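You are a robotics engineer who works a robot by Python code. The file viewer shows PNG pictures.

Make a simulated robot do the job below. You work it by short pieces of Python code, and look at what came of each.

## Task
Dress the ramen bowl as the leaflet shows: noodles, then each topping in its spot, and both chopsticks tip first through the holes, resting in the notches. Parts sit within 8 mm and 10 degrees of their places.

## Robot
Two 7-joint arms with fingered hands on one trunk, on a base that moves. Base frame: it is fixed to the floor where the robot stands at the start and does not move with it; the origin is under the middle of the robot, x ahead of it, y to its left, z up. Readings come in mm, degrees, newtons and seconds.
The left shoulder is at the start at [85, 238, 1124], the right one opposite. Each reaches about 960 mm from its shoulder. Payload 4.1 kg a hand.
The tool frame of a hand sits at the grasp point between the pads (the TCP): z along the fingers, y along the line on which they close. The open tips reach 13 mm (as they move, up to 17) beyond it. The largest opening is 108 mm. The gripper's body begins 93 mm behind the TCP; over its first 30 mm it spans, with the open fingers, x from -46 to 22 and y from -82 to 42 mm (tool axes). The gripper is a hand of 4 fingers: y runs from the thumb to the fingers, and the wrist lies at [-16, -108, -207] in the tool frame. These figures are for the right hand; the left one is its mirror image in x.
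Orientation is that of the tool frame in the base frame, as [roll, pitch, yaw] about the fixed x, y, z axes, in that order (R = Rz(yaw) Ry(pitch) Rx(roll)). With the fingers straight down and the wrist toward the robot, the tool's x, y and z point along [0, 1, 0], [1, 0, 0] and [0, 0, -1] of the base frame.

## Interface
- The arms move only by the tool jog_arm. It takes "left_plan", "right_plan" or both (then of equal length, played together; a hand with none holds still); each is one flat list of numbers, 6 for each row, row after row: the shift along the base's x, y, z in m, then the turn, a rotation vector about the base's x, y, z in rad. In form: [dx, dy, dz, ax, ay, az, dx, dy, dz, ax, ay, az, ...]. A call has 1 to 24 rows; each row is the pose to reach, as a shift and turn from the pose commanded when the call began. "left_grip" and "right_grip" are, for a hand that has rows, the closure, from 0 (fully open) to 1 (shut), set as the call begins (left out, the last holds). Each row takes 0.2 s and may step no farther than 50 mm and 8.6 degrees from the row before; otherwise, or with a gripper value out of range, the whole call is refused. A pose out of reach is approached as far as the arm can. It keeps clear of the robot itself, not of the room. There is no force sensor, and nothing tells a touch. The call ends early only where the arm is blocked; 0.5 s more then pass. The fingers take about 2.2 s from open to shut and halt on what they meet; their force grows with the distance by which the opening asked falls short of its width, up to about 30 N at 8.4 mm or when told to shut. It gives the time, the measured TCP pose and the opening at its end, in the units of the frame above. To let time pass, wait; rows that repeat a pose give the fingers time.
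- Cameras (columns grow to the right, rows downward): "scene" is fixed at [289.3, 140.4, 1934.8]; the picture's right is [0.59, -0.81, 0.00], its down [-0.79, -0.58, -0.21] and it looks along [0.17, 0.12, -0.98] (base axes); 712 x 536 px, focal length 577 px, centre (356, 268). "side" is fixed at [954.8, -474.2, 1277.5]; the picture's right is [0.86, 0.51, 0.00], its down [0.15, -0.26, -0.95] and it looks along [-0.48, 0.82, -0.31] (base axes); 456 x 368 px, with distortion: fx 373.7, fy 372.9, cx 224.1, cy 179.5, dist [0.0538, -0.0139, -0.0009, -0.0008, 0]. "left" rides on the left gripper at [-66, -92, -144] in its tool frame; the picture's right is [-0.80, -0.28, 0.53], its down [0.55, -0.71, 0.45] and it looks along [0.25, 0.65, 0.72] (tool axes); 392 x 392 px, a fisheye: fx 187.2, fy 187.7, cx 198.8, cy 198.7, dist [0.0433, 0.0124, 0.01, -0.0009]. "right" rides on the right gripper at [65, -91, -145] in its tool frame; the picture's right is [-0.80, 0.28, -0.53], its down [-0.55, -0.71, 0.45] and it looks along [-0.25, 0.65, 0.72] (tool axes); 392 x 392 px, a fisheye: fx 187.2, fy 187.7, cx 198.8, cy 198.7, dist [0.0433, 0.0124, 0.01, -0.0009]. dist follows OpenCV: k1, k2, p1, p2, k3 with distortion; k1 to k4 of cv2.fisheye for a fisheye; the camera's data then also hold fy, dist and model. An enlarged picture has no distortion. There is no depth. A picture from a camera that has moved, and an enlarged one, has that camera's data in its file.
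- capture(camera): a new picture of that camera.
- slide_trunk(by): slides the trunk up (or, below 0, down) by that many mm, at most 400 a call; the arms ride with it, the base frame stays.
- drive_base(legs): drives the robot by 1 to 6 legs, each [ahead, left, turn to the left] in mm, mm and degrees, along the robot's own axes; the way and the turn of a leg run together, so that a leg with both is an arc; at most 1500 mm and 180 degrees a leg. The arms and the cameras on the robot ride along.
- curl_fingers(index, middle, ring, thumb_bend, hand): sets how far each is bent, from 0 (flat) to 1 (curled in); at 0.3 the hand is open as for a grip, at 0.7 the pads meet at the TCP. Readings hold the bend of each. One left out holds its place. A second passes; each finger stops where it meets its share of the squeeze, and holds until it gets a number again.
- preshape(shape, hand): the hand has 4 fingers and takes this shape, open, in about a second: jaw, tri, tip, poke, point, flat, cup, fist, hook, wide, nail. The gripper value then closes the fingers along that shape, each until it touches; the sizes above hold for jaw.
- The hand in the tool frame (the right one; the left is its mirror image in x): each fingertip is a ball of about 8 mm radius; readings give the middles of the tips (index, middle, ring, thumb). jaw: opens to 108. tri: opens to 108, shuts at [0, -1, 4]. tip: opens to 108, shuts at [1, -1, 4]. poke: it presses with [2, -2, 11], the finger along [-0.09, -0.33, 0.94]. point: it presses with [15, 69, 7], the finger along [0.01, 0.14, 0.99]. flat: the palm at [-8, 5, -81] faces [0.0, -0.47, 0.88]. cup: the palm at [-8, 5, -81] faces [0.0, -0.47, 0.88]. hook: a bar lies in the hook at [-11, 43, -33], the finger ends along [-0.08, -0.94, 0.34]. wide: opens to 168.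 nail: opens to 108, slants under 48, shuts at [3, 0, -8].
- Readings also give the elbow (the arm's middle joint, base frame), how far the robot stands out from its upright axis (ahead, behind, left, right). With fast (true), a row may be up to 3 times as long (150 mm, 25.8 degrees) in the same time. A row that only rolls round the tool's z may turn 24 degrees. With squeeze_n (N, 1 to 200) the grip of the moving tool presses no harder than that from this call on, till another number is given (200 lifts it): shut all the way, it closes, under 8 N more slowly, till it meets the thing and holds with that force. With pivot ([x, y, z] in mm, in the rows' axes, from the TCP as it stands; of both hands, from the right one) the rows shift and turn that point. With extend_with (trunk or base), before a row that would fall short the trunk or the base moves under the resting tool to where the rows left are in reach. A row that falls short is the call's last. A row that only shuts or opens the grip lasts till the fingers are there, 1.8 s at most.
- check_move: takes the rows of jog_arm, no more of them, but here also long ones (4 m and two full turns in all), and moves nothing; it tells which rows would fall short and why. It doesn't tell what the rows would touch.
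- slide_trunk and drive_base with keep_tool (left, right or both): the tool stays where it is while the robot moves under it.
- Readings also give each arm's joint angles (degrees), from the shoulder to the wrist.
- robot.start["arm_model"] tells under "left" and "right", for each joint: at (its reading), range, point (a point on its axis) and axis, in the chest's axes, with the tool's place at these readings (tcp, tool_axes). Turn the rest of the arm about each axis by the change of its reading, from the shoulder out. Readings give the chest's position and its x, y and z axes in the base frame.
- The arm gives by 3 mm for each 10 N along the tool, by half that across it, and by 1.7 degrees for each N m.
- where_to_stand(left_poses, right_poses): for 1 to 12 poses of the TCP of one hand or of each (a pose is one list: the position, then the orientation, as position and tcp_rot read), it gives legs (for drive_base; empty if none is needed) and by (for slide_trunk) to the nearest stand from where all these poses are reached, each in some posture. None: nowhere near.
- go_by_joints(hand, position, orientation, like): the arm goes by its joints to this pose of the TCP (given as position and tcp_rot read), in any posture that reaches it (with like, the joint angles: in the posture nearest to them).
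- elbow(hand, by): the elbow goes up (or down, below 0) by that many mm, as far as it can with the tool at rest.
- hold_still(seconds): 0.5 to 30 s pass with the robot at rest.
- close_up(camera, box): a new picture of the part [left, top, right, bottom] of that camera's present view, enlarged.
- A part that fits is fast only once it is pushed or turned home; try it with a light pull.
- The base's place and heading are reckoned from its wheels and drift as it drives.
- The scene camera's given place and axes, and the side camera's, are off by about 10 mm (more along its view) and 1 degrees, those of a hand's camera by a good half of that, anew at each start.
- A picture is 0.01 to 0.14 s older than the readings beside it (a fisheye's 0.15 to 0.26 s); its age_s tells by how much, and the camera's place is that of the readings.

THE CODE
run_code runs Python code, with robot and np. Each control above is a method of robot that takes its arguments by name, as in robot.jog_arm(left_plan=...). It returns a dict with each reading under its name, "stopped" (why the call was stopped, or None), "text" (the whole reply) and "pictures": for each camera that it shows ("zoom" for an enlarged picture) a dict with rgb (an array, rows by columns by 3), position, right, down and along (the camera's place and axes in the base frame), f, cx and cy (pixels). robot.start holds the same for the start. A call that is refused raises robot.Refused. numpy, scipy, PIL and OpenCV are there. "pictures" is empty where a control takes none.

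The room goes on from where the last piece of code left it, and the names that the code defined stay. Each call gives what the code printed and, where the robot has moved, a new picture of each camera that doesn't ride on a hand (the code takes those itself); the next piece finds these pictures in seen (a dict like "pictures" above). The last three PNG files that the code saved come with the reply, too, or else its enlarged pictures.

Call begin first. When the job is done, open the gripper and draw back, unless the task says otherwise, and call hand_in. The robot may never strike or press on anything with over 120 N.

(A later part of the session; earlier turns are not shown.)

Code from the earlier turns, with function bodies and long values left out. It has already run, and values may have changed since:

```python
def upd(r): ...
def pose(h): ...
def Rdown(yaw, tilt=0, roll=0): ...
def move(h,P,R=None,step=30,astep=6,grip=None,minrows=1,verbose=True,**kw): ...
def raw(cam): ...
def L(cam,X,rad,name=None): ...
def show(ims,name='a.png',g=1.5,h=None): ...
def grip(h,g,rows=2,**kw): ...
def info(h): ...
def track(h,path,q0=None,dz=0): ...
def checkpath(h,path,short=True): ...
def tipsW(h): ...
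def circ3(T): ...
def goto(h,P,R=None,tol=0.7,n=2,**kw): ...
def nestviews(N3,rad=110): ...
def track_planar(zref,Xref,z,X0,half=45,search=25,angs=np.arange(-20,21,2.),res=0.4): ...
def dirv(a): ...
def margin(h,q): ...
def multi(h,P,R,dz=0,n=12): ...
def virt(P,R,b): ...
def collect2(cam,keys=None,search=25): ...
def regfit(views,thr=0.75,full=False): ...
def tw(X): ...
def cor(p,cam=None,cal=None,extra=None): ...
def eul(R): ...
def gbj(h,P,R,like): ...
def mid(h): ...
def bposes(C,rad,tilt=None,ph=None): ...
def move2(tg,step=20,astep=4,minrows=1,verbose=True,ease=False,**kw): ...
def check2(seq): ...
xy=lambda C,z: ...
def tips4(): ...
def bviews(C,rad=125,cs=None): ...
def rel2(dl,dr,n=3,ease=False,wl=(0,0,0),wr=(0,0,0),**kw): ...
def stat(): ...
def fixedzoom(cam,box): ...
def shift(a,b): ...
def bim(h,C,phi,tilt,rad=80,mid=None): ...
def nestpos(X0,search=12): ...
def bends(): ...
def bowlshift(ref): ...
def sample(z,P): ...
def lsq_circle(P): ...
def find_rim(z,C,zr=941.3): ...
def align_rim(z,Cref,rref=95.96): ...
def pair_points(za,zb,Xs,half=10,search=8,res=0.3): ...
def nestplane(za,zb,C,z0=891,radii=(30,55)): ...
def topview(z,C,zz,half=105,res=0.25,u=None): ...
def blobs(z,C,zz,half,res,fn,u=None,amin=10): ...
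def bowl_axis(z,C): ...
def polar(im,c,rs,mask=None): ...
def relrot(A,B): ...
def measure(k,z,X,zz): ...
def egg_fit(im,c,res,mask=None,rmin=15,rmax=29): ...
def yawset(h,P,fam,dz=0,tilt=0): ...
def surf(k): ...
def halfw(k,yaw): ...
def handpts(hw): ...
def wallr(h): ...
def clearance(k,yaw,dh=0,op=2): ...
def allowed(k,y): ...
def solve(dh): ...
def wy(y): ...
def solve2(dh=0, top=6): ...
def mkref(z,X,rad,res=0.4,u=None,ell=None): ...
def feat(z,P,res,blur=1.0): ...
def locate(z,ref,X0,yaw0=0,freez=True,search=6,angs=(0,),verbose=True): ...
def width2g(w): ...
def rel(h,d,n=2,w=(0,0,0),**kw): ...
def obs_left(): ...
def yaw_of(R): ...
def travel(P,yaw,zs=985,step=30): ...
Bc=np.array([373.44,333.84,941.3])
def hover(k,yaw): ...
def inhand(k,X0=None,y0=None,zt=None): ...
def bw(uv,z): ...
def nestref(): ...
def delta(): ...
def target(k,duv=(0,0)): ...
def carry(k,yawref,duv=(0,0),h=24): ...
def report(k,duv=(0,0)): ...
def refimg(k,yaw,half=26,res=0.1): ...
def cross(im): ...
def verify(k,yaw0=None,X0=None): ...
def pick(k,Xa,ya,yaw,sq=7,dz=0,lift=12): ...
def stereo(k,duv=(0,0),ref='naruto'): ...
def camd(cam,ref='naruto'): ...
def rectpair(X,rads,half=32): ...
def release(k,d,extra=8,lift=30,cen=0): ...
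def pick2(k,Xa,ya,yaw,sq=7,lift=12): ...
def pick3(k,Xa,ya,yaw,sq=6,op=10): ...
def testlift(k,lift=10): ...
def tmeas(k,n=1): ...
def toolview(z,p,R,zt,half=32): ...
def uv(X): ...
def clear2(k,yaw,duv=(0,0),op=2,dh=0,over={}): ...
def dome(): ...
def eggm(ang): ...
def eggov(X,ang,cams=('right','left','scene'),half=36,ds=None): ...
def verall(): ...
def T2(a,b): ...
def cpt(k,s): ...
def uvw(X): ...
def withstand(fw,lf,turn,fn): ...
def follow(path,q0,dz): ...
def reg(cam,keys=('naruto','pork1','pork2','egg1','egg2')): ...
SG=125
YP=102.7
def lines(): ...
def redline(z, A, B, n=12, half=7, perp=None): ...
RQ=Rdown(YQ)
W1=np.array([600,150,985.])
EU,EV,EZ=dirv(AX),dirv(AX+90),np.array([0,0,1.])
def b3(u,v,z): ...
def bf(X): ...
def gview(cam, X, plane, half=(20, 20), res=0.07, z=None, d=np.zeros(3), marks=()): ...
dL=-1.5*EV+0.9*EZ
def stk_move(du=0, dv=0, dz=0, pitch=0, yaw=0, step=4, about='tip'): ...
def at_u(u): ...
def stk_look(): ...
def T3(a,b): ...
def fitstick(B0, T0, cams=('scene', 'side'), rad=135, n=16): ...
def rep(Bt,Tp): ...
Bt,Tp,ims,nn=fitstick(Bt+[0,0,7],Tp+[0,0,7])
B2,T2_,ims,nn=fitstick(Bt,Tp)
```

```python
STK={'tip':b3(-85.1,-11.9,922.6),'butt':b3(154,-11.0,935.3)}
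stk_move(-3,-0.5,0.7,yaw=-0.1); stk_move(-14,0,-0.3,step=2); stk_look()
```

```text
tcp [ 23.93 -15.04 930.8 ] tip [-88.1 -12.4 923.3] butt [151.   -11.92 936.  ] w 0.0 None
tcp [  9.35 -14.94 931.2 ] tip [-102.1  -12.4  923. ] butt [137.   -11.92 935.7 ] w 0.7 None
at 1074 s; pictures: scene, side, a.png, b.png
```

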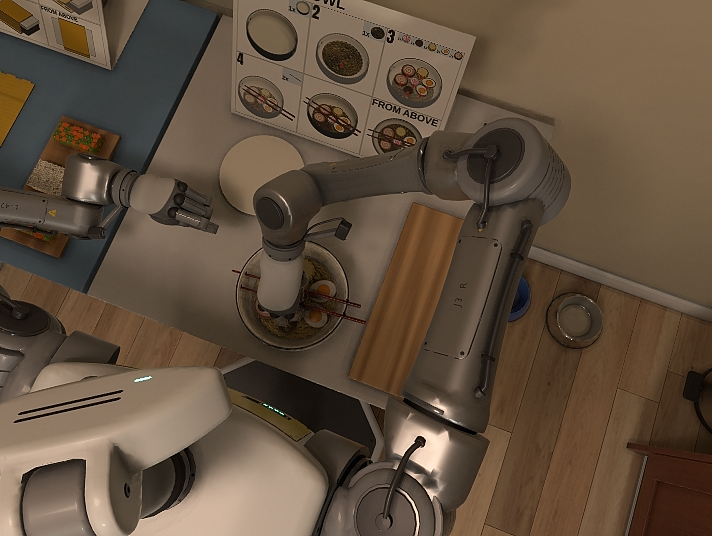

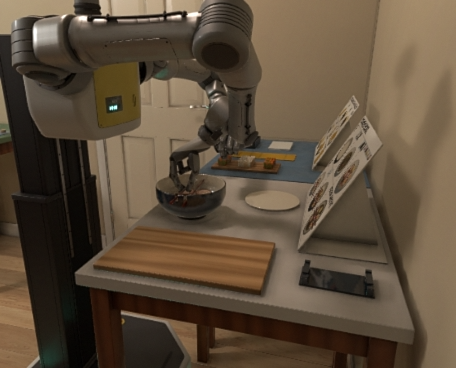

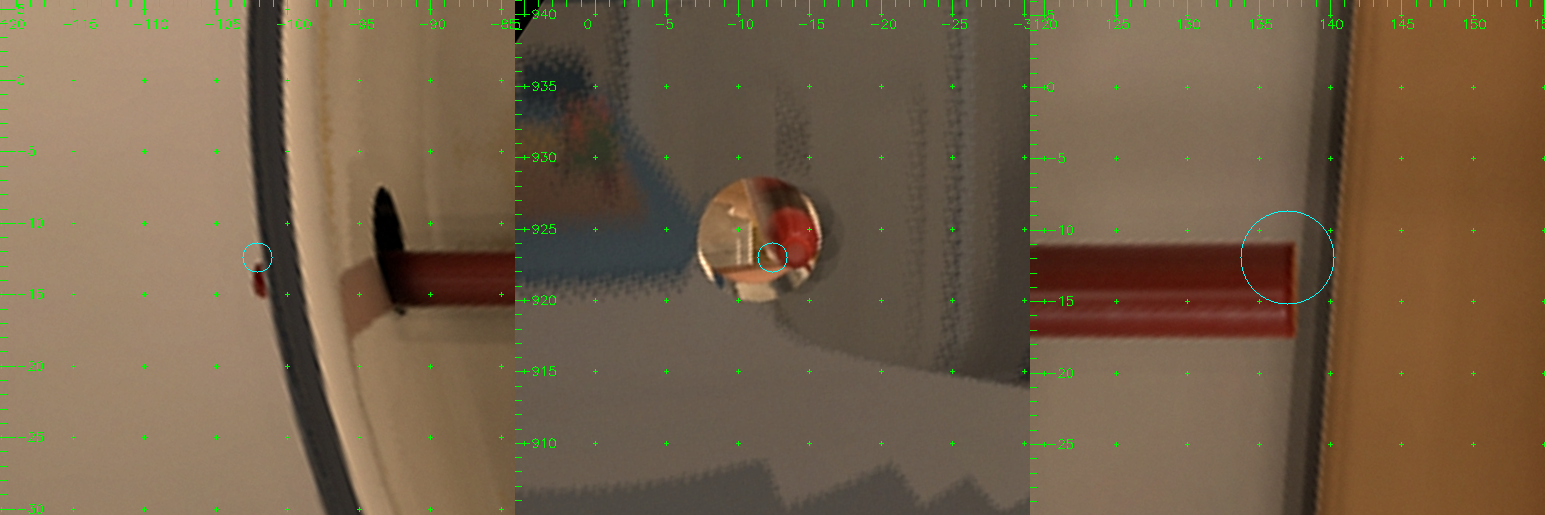

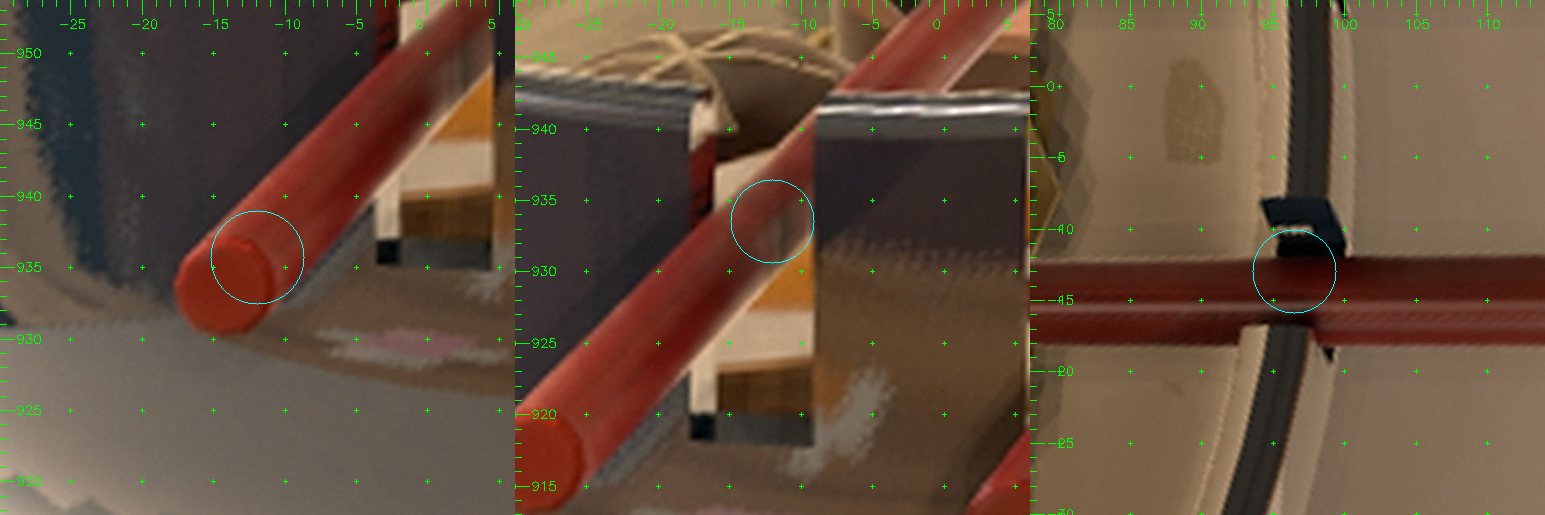

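```python
STK={'tip':b3(-102.3,-14.0,923.7),'butt':b3(137.5,-14.0,933.8)}
stk_move(-3,1.1,-0.1); stk_move(-14.4,0,-0.7,step=2.5); stk_look()
```

```text
tcp [  5.79 -13.91 931.9 ] tip [-105.3  -12.9  923.6] butt [134.5 -12.9 933.7] w 1.2 None
tcp [ -7.95 -12.63 932.6 ] tip [-119.7  -12.9  922.9] butt [120.1 -12.9 933. ] w 1.2 None
at 1077 s; pictures: scene, side, a.png, b.png
```

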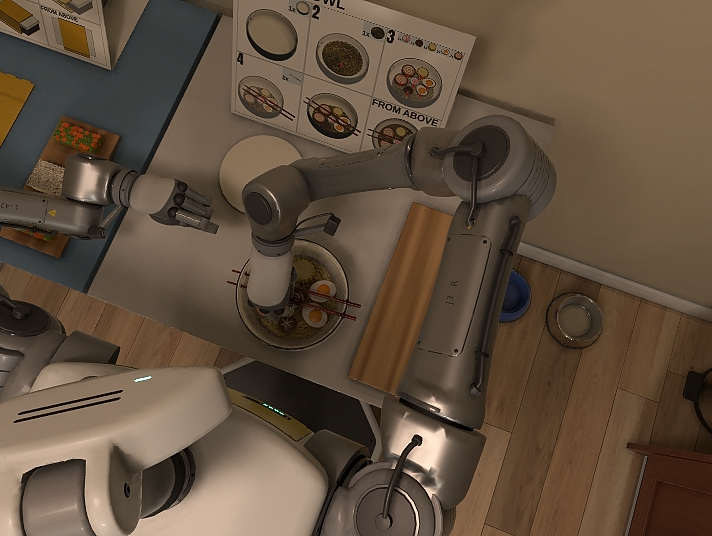

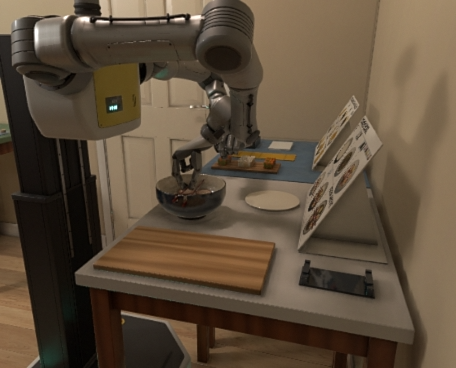

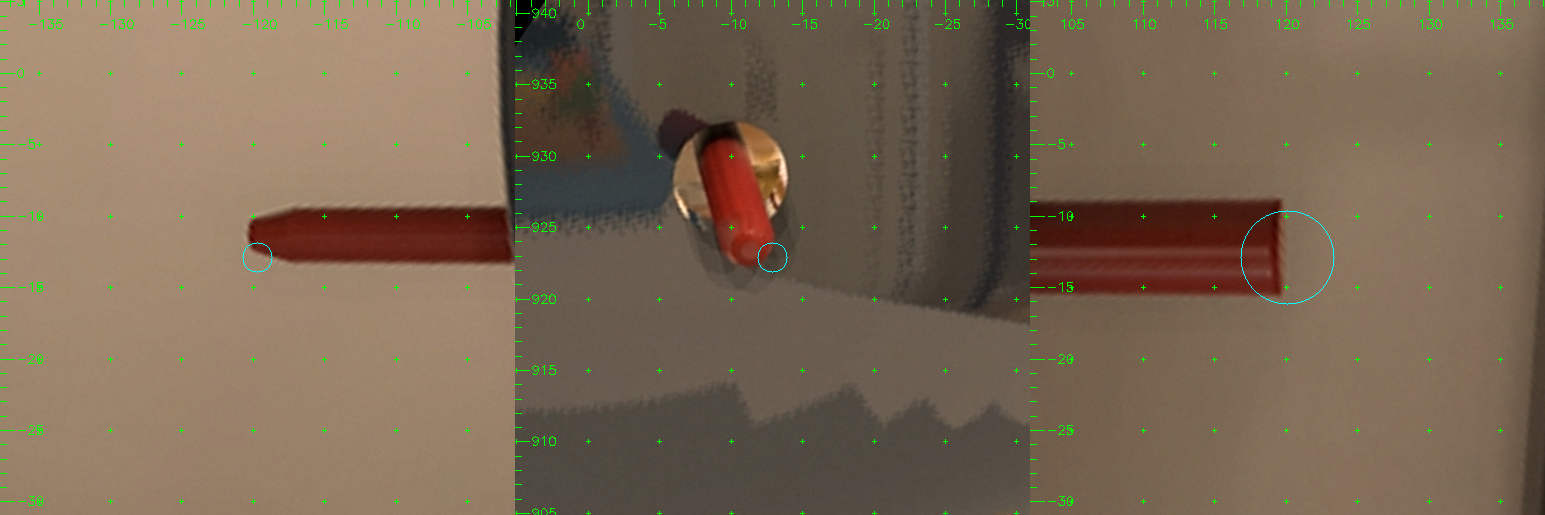

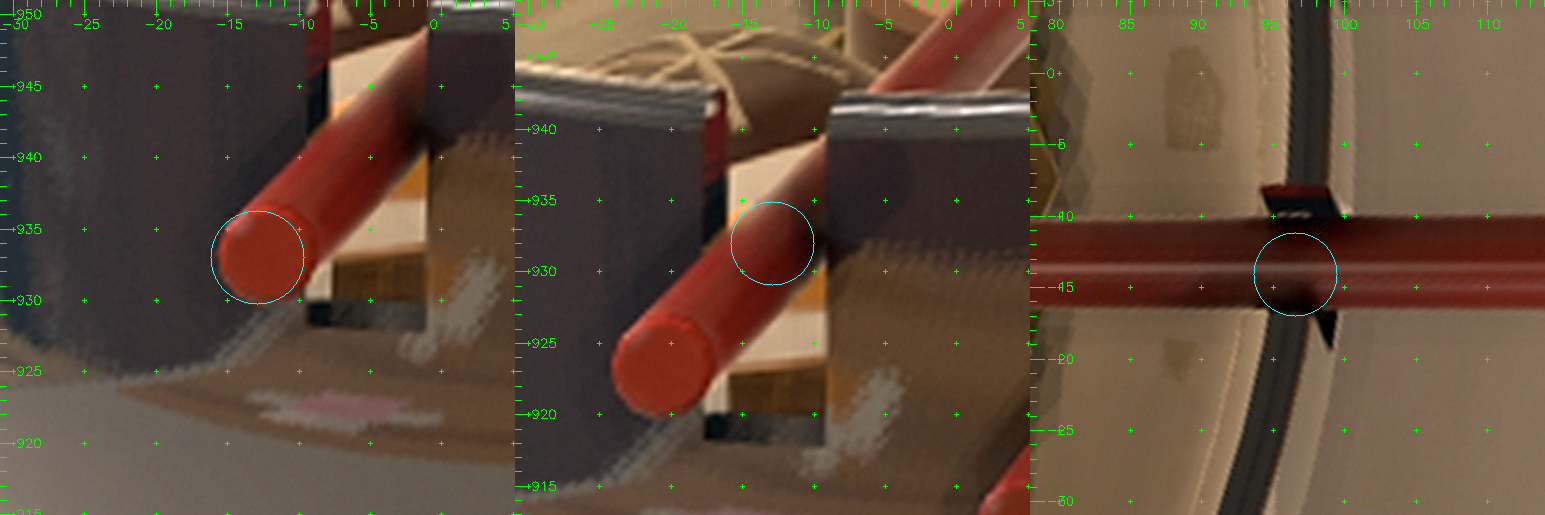

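```python
STK={'tip':b3(-120.3,-11.3,923.4),'butt':b3(119.6,-12.2,933)}
STK['hole']=at_u(-95); stk_move(0.2,-0.2,-2.3,pitch=-2.05,about='hole',step=1.5); del STK['hole']
p,R=pose('right'); a=L('side',p,45)
grip('right',width2g(8),rows=3); upd(robot.hold_still(seconds=0.7)); info('right')
b=L('side',p,45); c=L('right',p,35); stk_look(); show([a,b,c],'c.png',h=520)
```

```text
tcp [ -7.41 -12.29 926.1 ] tip [-120.12  -11.5   922.01] butt [119.97 -12.4  923.02] w 0.8 None
right tri w 6.8 bend [0.66, 0.66, 0.95, 0.67] tips [[10.0, 11.3, 5.1], [-9.1, 12.2, 4.8], [-26.9, -7.6, -59.9], [0.2, -11.9, 3.1]]
at 1082 s; pictures: scene, side, a.png, b.png, c.png
```

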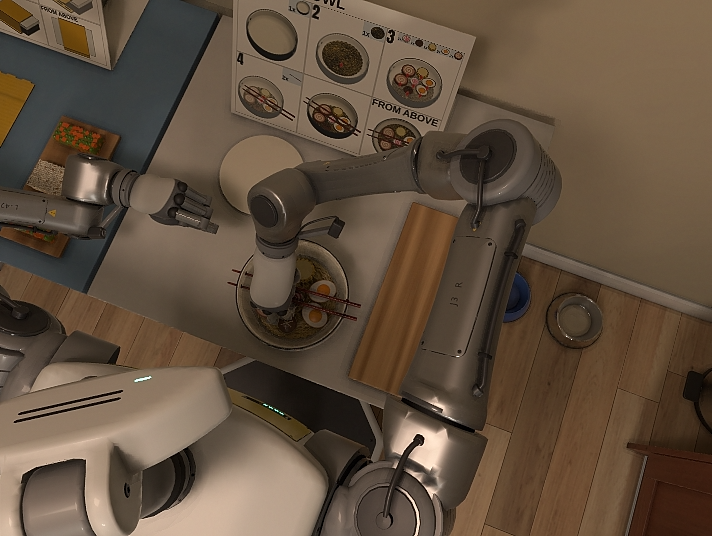

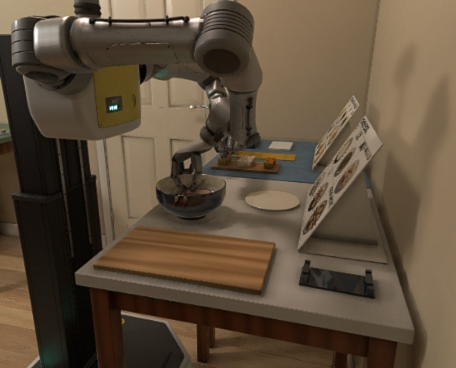

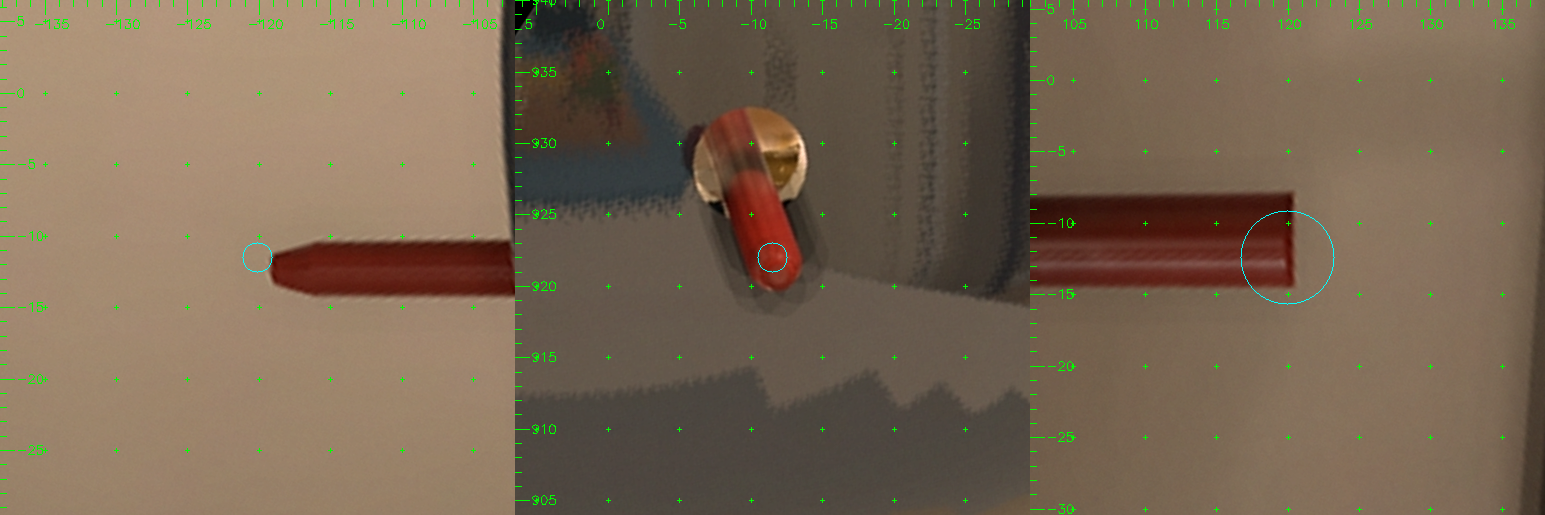

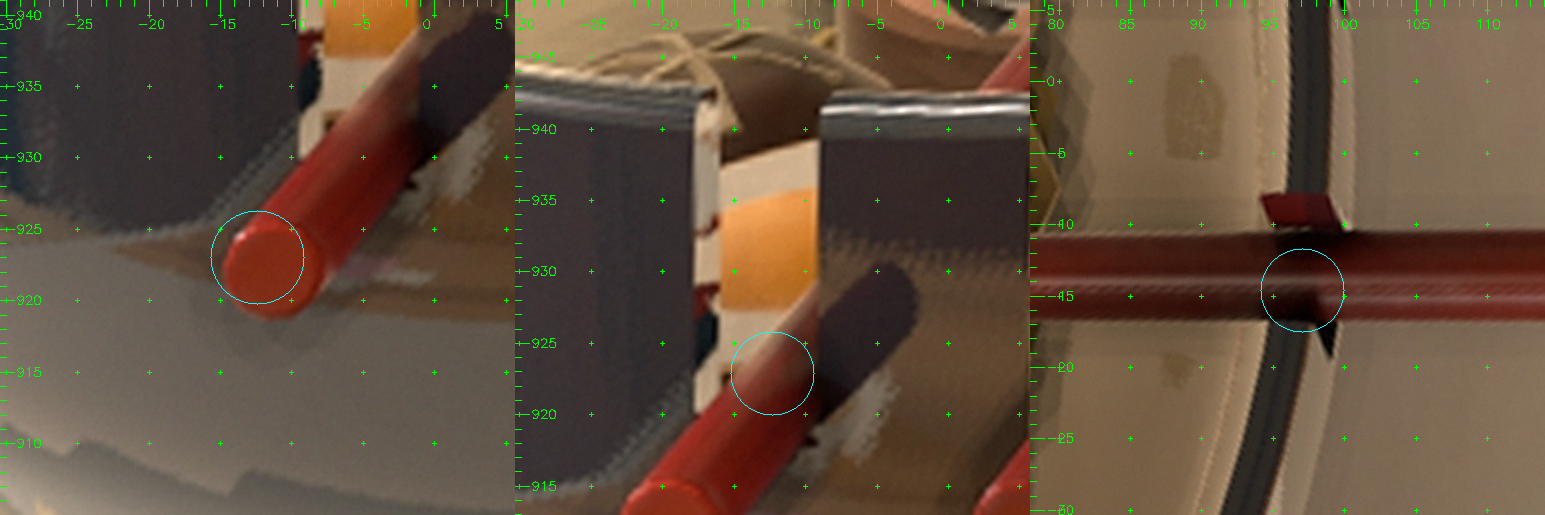

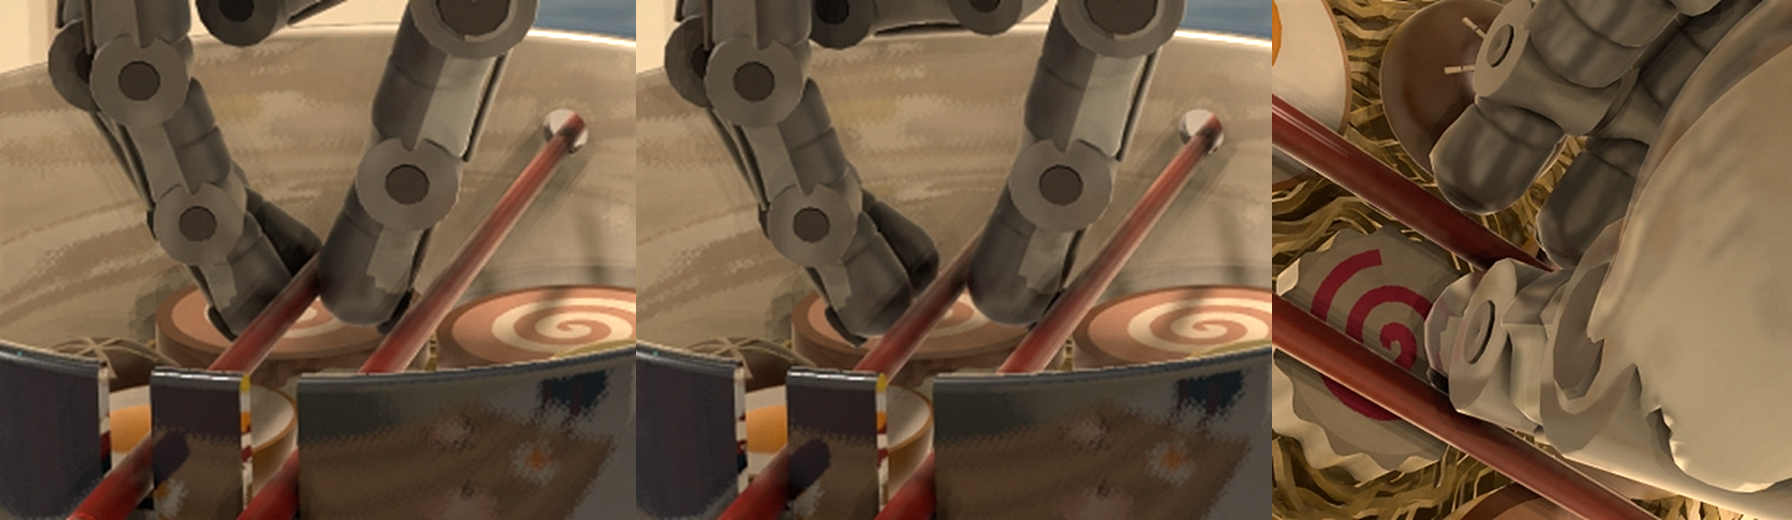

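```python
rel('right',[0,0,14],n=8); rel('right',[0,0,55],n=5)
move('right',[560,110,1020],Rdown(130),step=20,astep=5); upd(robot.hold_still(seconds=2))
for k in ['egg2','egg1','mush','pork1','pork2','corn','naruto']: verify(k)
zb=L('scene',xy(Bc,915),135)
show([gview('scene',xy(Bc,921),'top',(130,108),res=0.2,z=zb)],'a.png',g=1)
show([gview('left',b3(-108,0,925),'L',(26,18),d=dL),gview('side',b3(108,0,927),'S',(30,18))],'b.png',g=1)
show([gview('scene',b3(-112,0,921),'top',(20,20)),gview('scene',b3(112,0,922),'top',(20,20))],'c.png',g=1)
```

```text
right at [ 560.9  111.6 1019.3] err [ 0.9  1.6 -0.7] rot err [ 0.28 -0.02 -0.1 ] w 6.8 J [91.9, 79.7, -116.5, 111.6, -38.3, 51.2, 78.7]
  locate scene [366.88 282.91 910.4 ] d [ 1.25 -2.47  0.  ] yaw 25.6 ncc 0.48
   egg2 err u 2.7 v 0.4 turn err 0.9
  locate scene [409.44 297.09 910.4 ] d [ 0.46 -3.38  0.  ] yaw -7.1 ncc 0.52
   egg1 err u 3.3 v -0.7 turn err 4.9
  locate scene [326.62 315.59 906.9 ] d [-1.41  1.25  0.  ] yaw 5.3 ncc 0.79
   mush err u -1.6 v -0.9 turn err 1.2
  locate scene [334.13 364.61 900.7 ] d [0.22 1.74 0.  ] yaw 126.0 ncc 0.81
   pork1 err u -1.6 v 0.8 turn err -0.1
  locate scene [383.89 382.96 900.7 ] d [-0.39  1.73  0.  ] yaw 75.7 ncc 0.55
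   pork2 err u -1.8 v 0.2 turn err -0.4
  locate scene [421.04 349.57 908.6 ] d [1.01 1.43 0.  ] yaw 1.8 ncc 0.95
   corn err u -1.0 v 1.4 turn err -2.3
  locate scene [372.38 333.13 900.4 ] d [-1.06 -0.71  0.  ] yaw -38.0 ncc 0.50
   naruto err u 0.3 v -1.2 turn err 1.9
at 1091 s; pictures: scene, side, a.png, b.png, c.png
```

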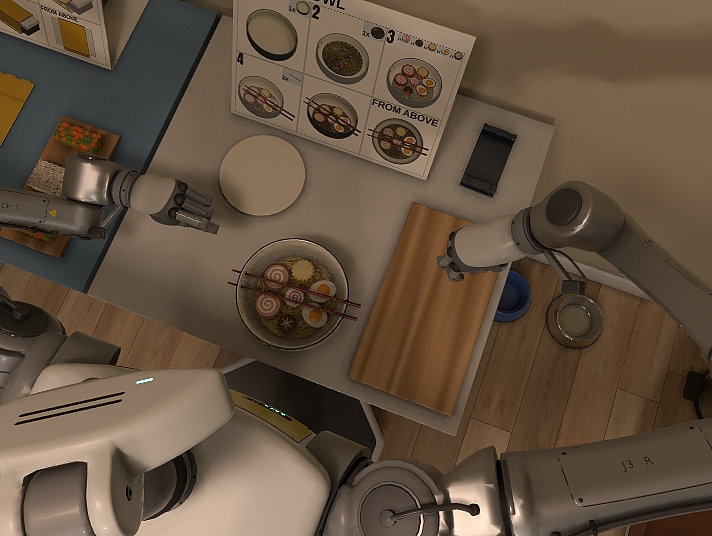

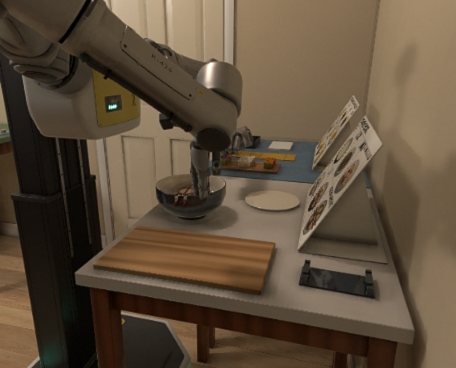

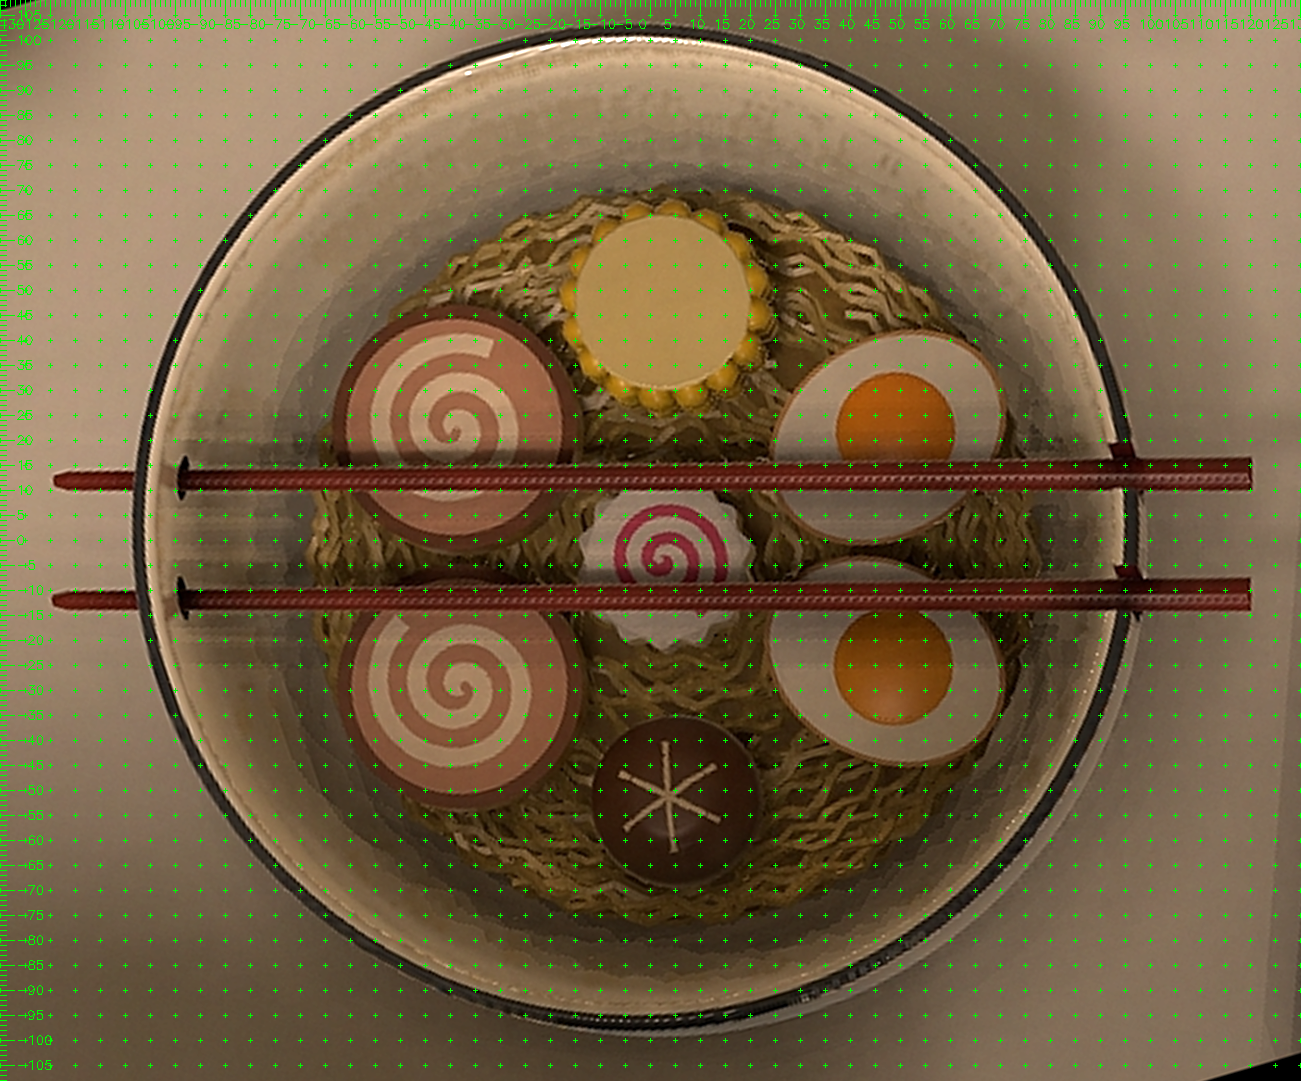

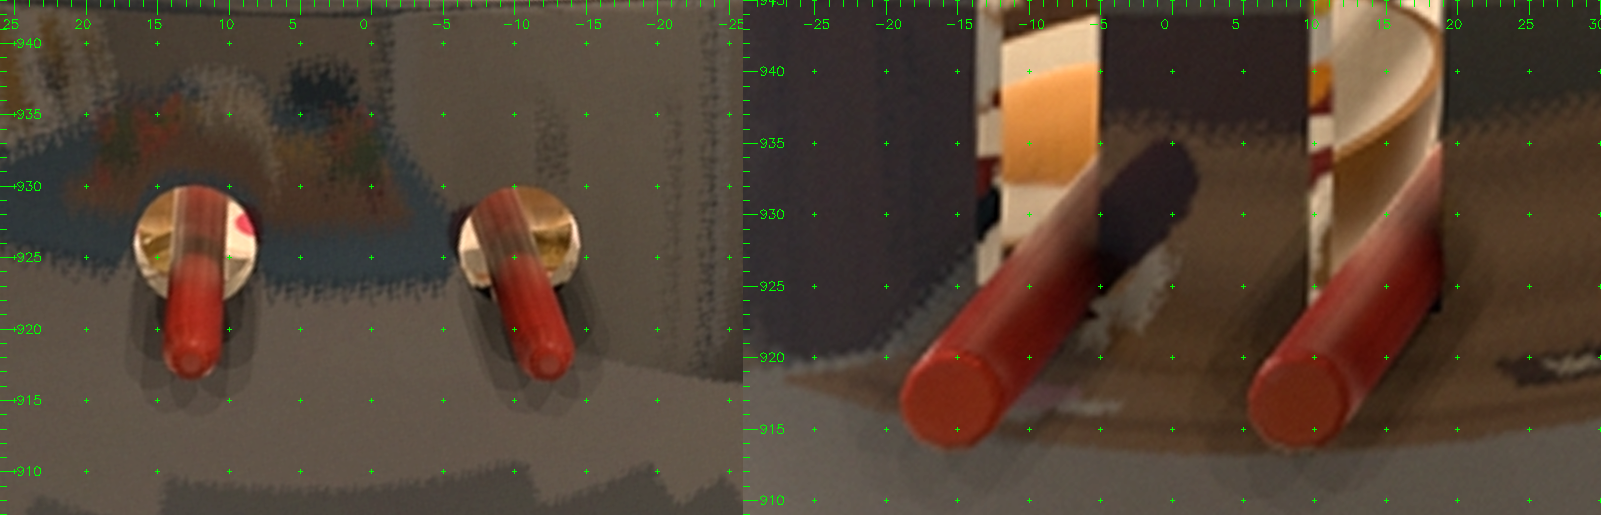

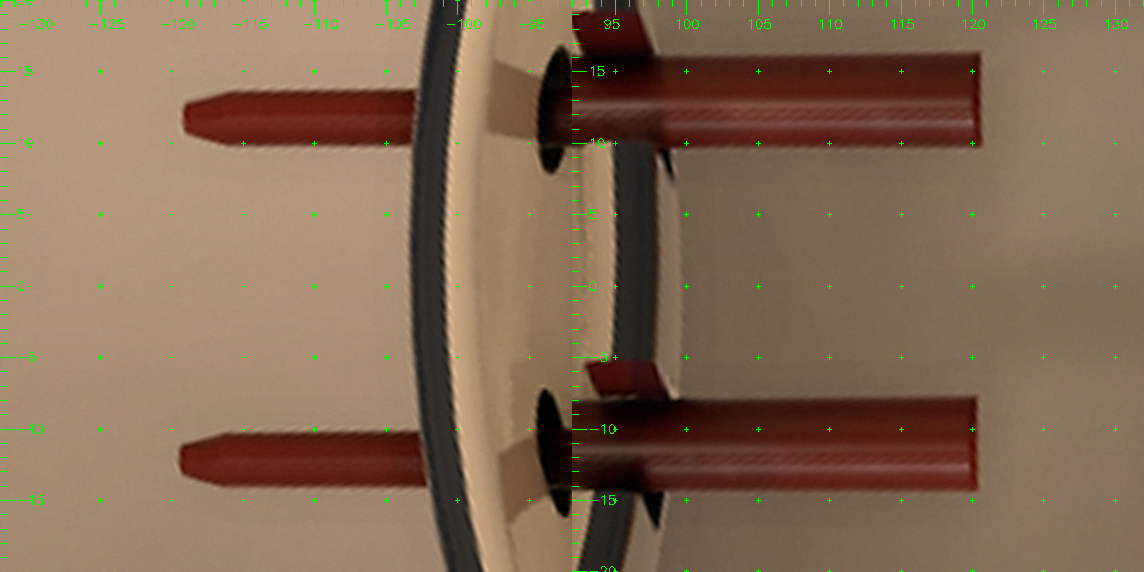

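```python
p,R=pose('left'); print(checkpath('left',[(p-EU*40+[0,0,50],R),(p-EU*90+[0,0,130],R)]))
move('left',p-EU*40+[0,0,50],R,step=15); move('left',p-EU*90+[0,0,130],R,step=20)
move('right',[560,20,1090],Rdown(120),step=20)
upd(robot.preshape(shape='jaw',hand='right')); upd(robot.preshape(shape='jaw',hand='left')); upd(robot.hold_still(seconds=5)); info('right'); info('left')
for k in ['egg2','egg1','mush','pork1','pork2','corn','naruto']: verify(k)
zb=L('scene',xy(Bc,915),130); lf=robot.close_up(camera='scene',box=[360,108,436,172])['pictures']['zoom']
show([zb,lf],'a.png',h=700)
show([robot.start['pictures']['scene'],raw('scene')],'b.png',h=620)
show([L('side',xy(Bc,915),130)],'c.png',h=600)
```

```text
every row is in reach
left at [ 373.2  540.4 1016.9] err [ 0.94  1.42 -3.3 ] rot err [0. 0. 0.] w 0.0 J [32.4, 90.9, -85.9, 123.8, 17.5, 53.9, 25.0]
left at [ 353.9  587.  1102. ] err [-1.93  0.8   1.8 ] rot err [-0.   0.  -0.1] w 0.0 J [34.3, 104.4, -82.5, 126.5, 17.9, 63.1, 32.5]
right at [ 560.4   18.8 1090.8] err [ 0.4 -1.2  0.8] rot err [-0.22 -0.01  0.  ] w 6.8 J [96.8, 97.6, -115.1, 112.7, -38.8, 62.7, 82.2]
right jaw w 103.1 bend [0.31, 0.3, 0.3, 0.32] tips [[8.7, 60.8, 4.4], [-9.8, 62.0, 4.2], [-26.7, 62.9, 1.2], [-7.6, -61.2, 2.3]]
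left jaw w 102.8 bend [0.3, 0.3, 0.3, 0.32] tips [[-8.0, 61.0, 2.9], [9.5, 61.7, 4.1], [27.3, 61.9, 0.2], [6.4, -60.7, 2.2]]
  locate scene [366.88 282.92 910.4 ] d [ 1.26 -2.46  0.  ] yaw 25.7 ncc 0.48
   egg2 err u 2.7 v 0.4 turn err 1.0
  locate scene [409.42 297.09 910.4 ] d [ 0.44 -3.38  0.  ] yaw -7.4 ncc 0.52
   egg1 err u 3.3 v -0.7 turn err 4.6
  locate scene [326.62 315.59 906.9 ] d [-1.41  1.25  0.  ] yaw 5.4 ncc 0.79
   mush err u -1.6 v -0.9 turn err 1.3
  locate scene [334.13 364.61 900.7 ] d [0.22 1.74 0.  ] yaw 126.0 ncc 0.81
   pork1 err u -1.6 v 0.8 turn err -0.1
  locate scene [383.89 382.96 900.7 ] d [-0.39  1.73  0.  ] yaw 75.7 ncc 0.55
   pork2 err u -1.8 v 0.2 turn err -0.4
  locate scene [421.05 349.57 908.6 ] d [1.02 1.43 0.  ] yaw 1.8 ncc 0.95
   corn err u -1.0 v 1.4 turn err -2.3
  locate scene [372.38 333.13 900.4 ] d [-1.06 -0.71  0.  ] yaw -38.0 ncc 0.50
   naruto err u 0.3 v -1.2 turn err 1.9
at 1103 s; pictures: scene, side, a.png, b.png, c.png
```

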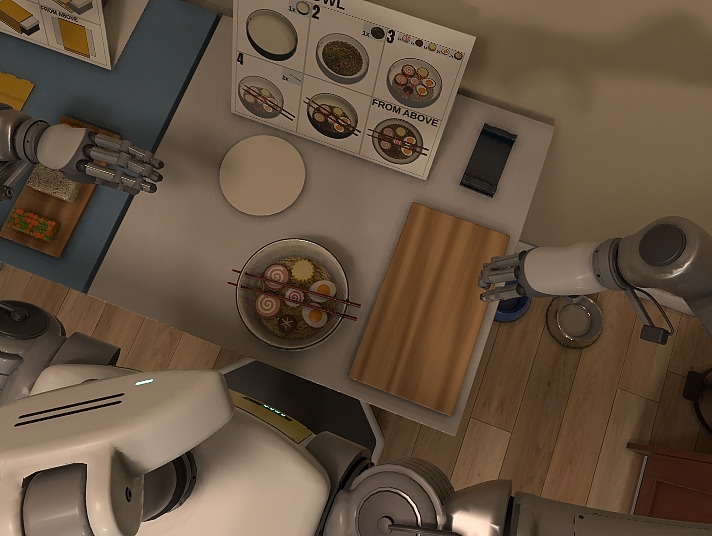

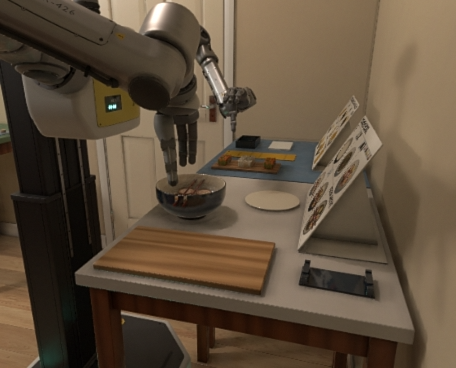

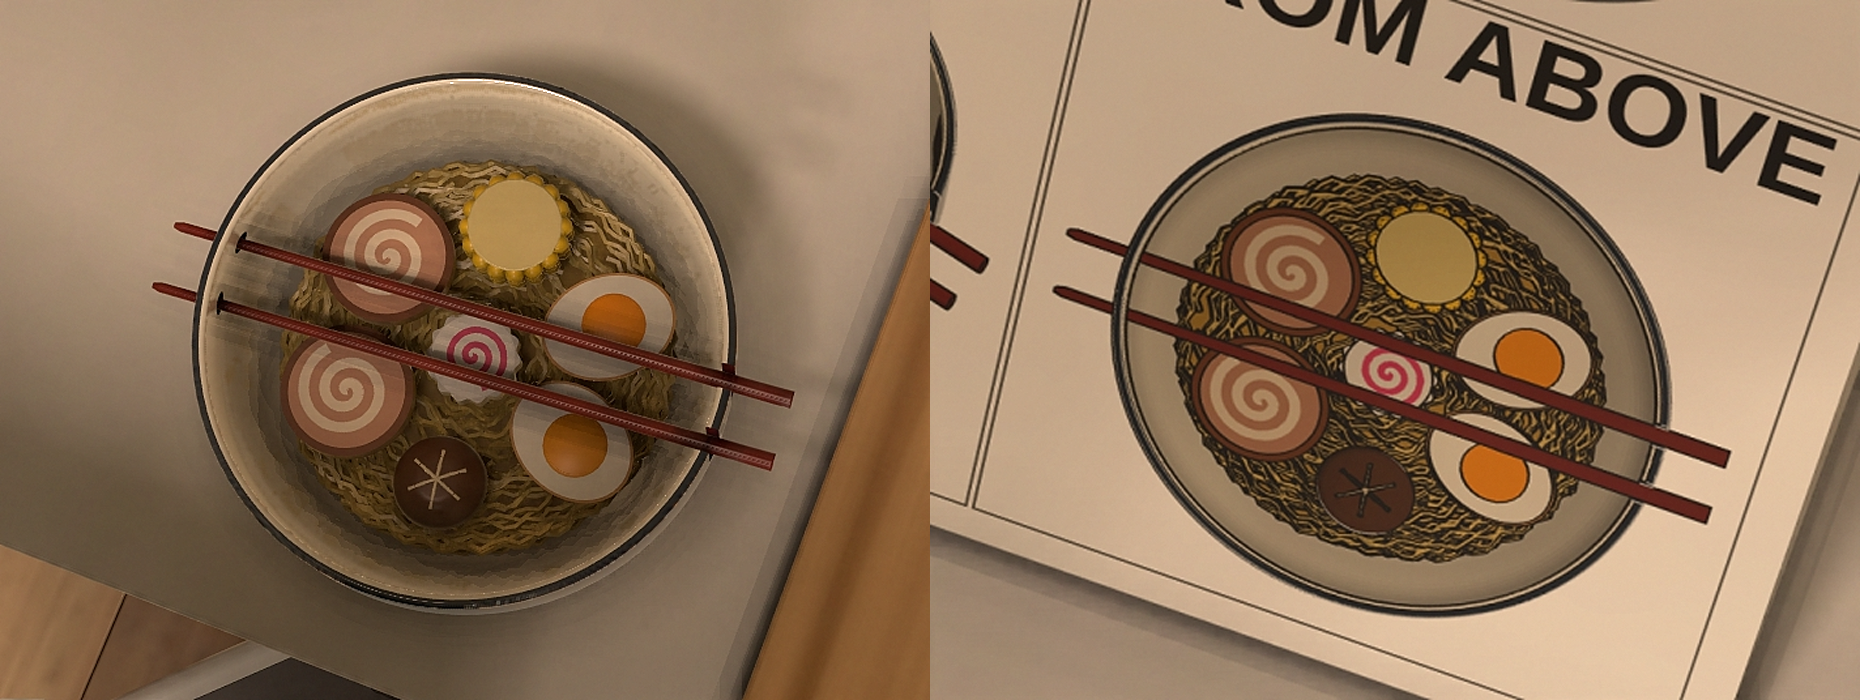

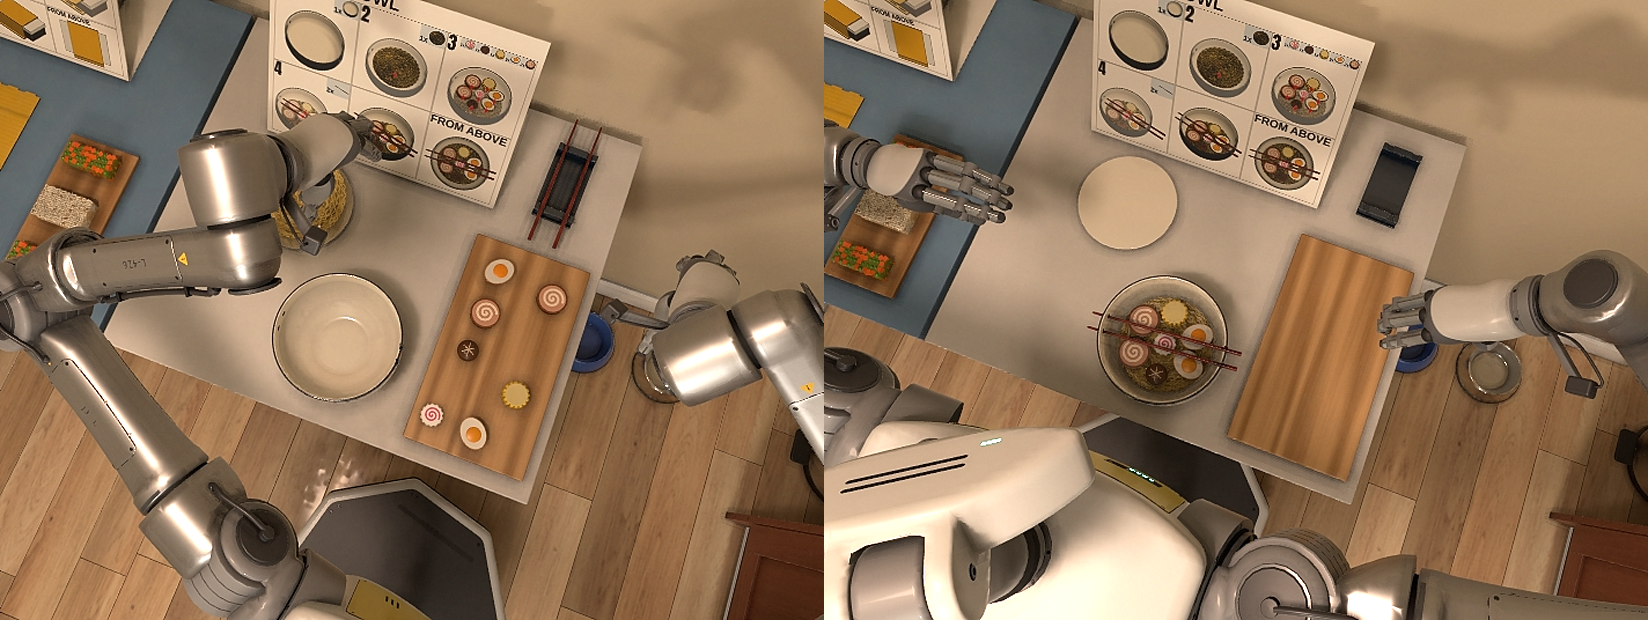

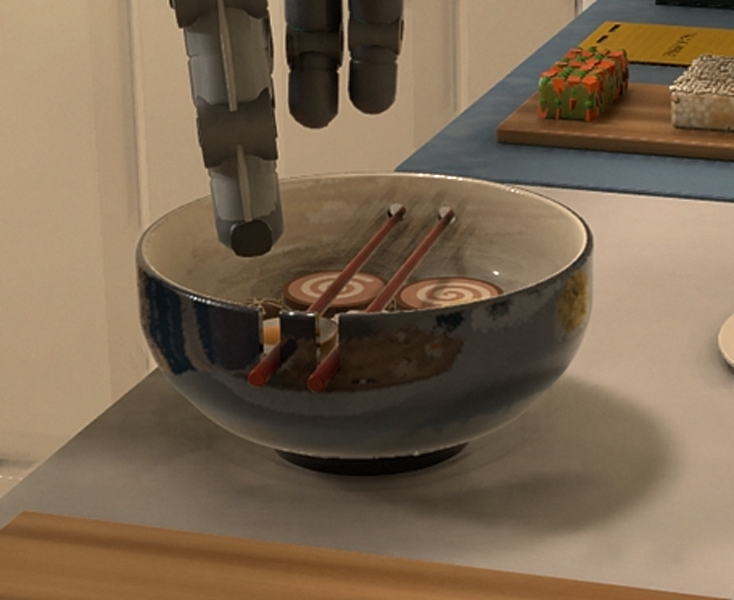

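Request:
hand_in()

```text
Handed in.
```

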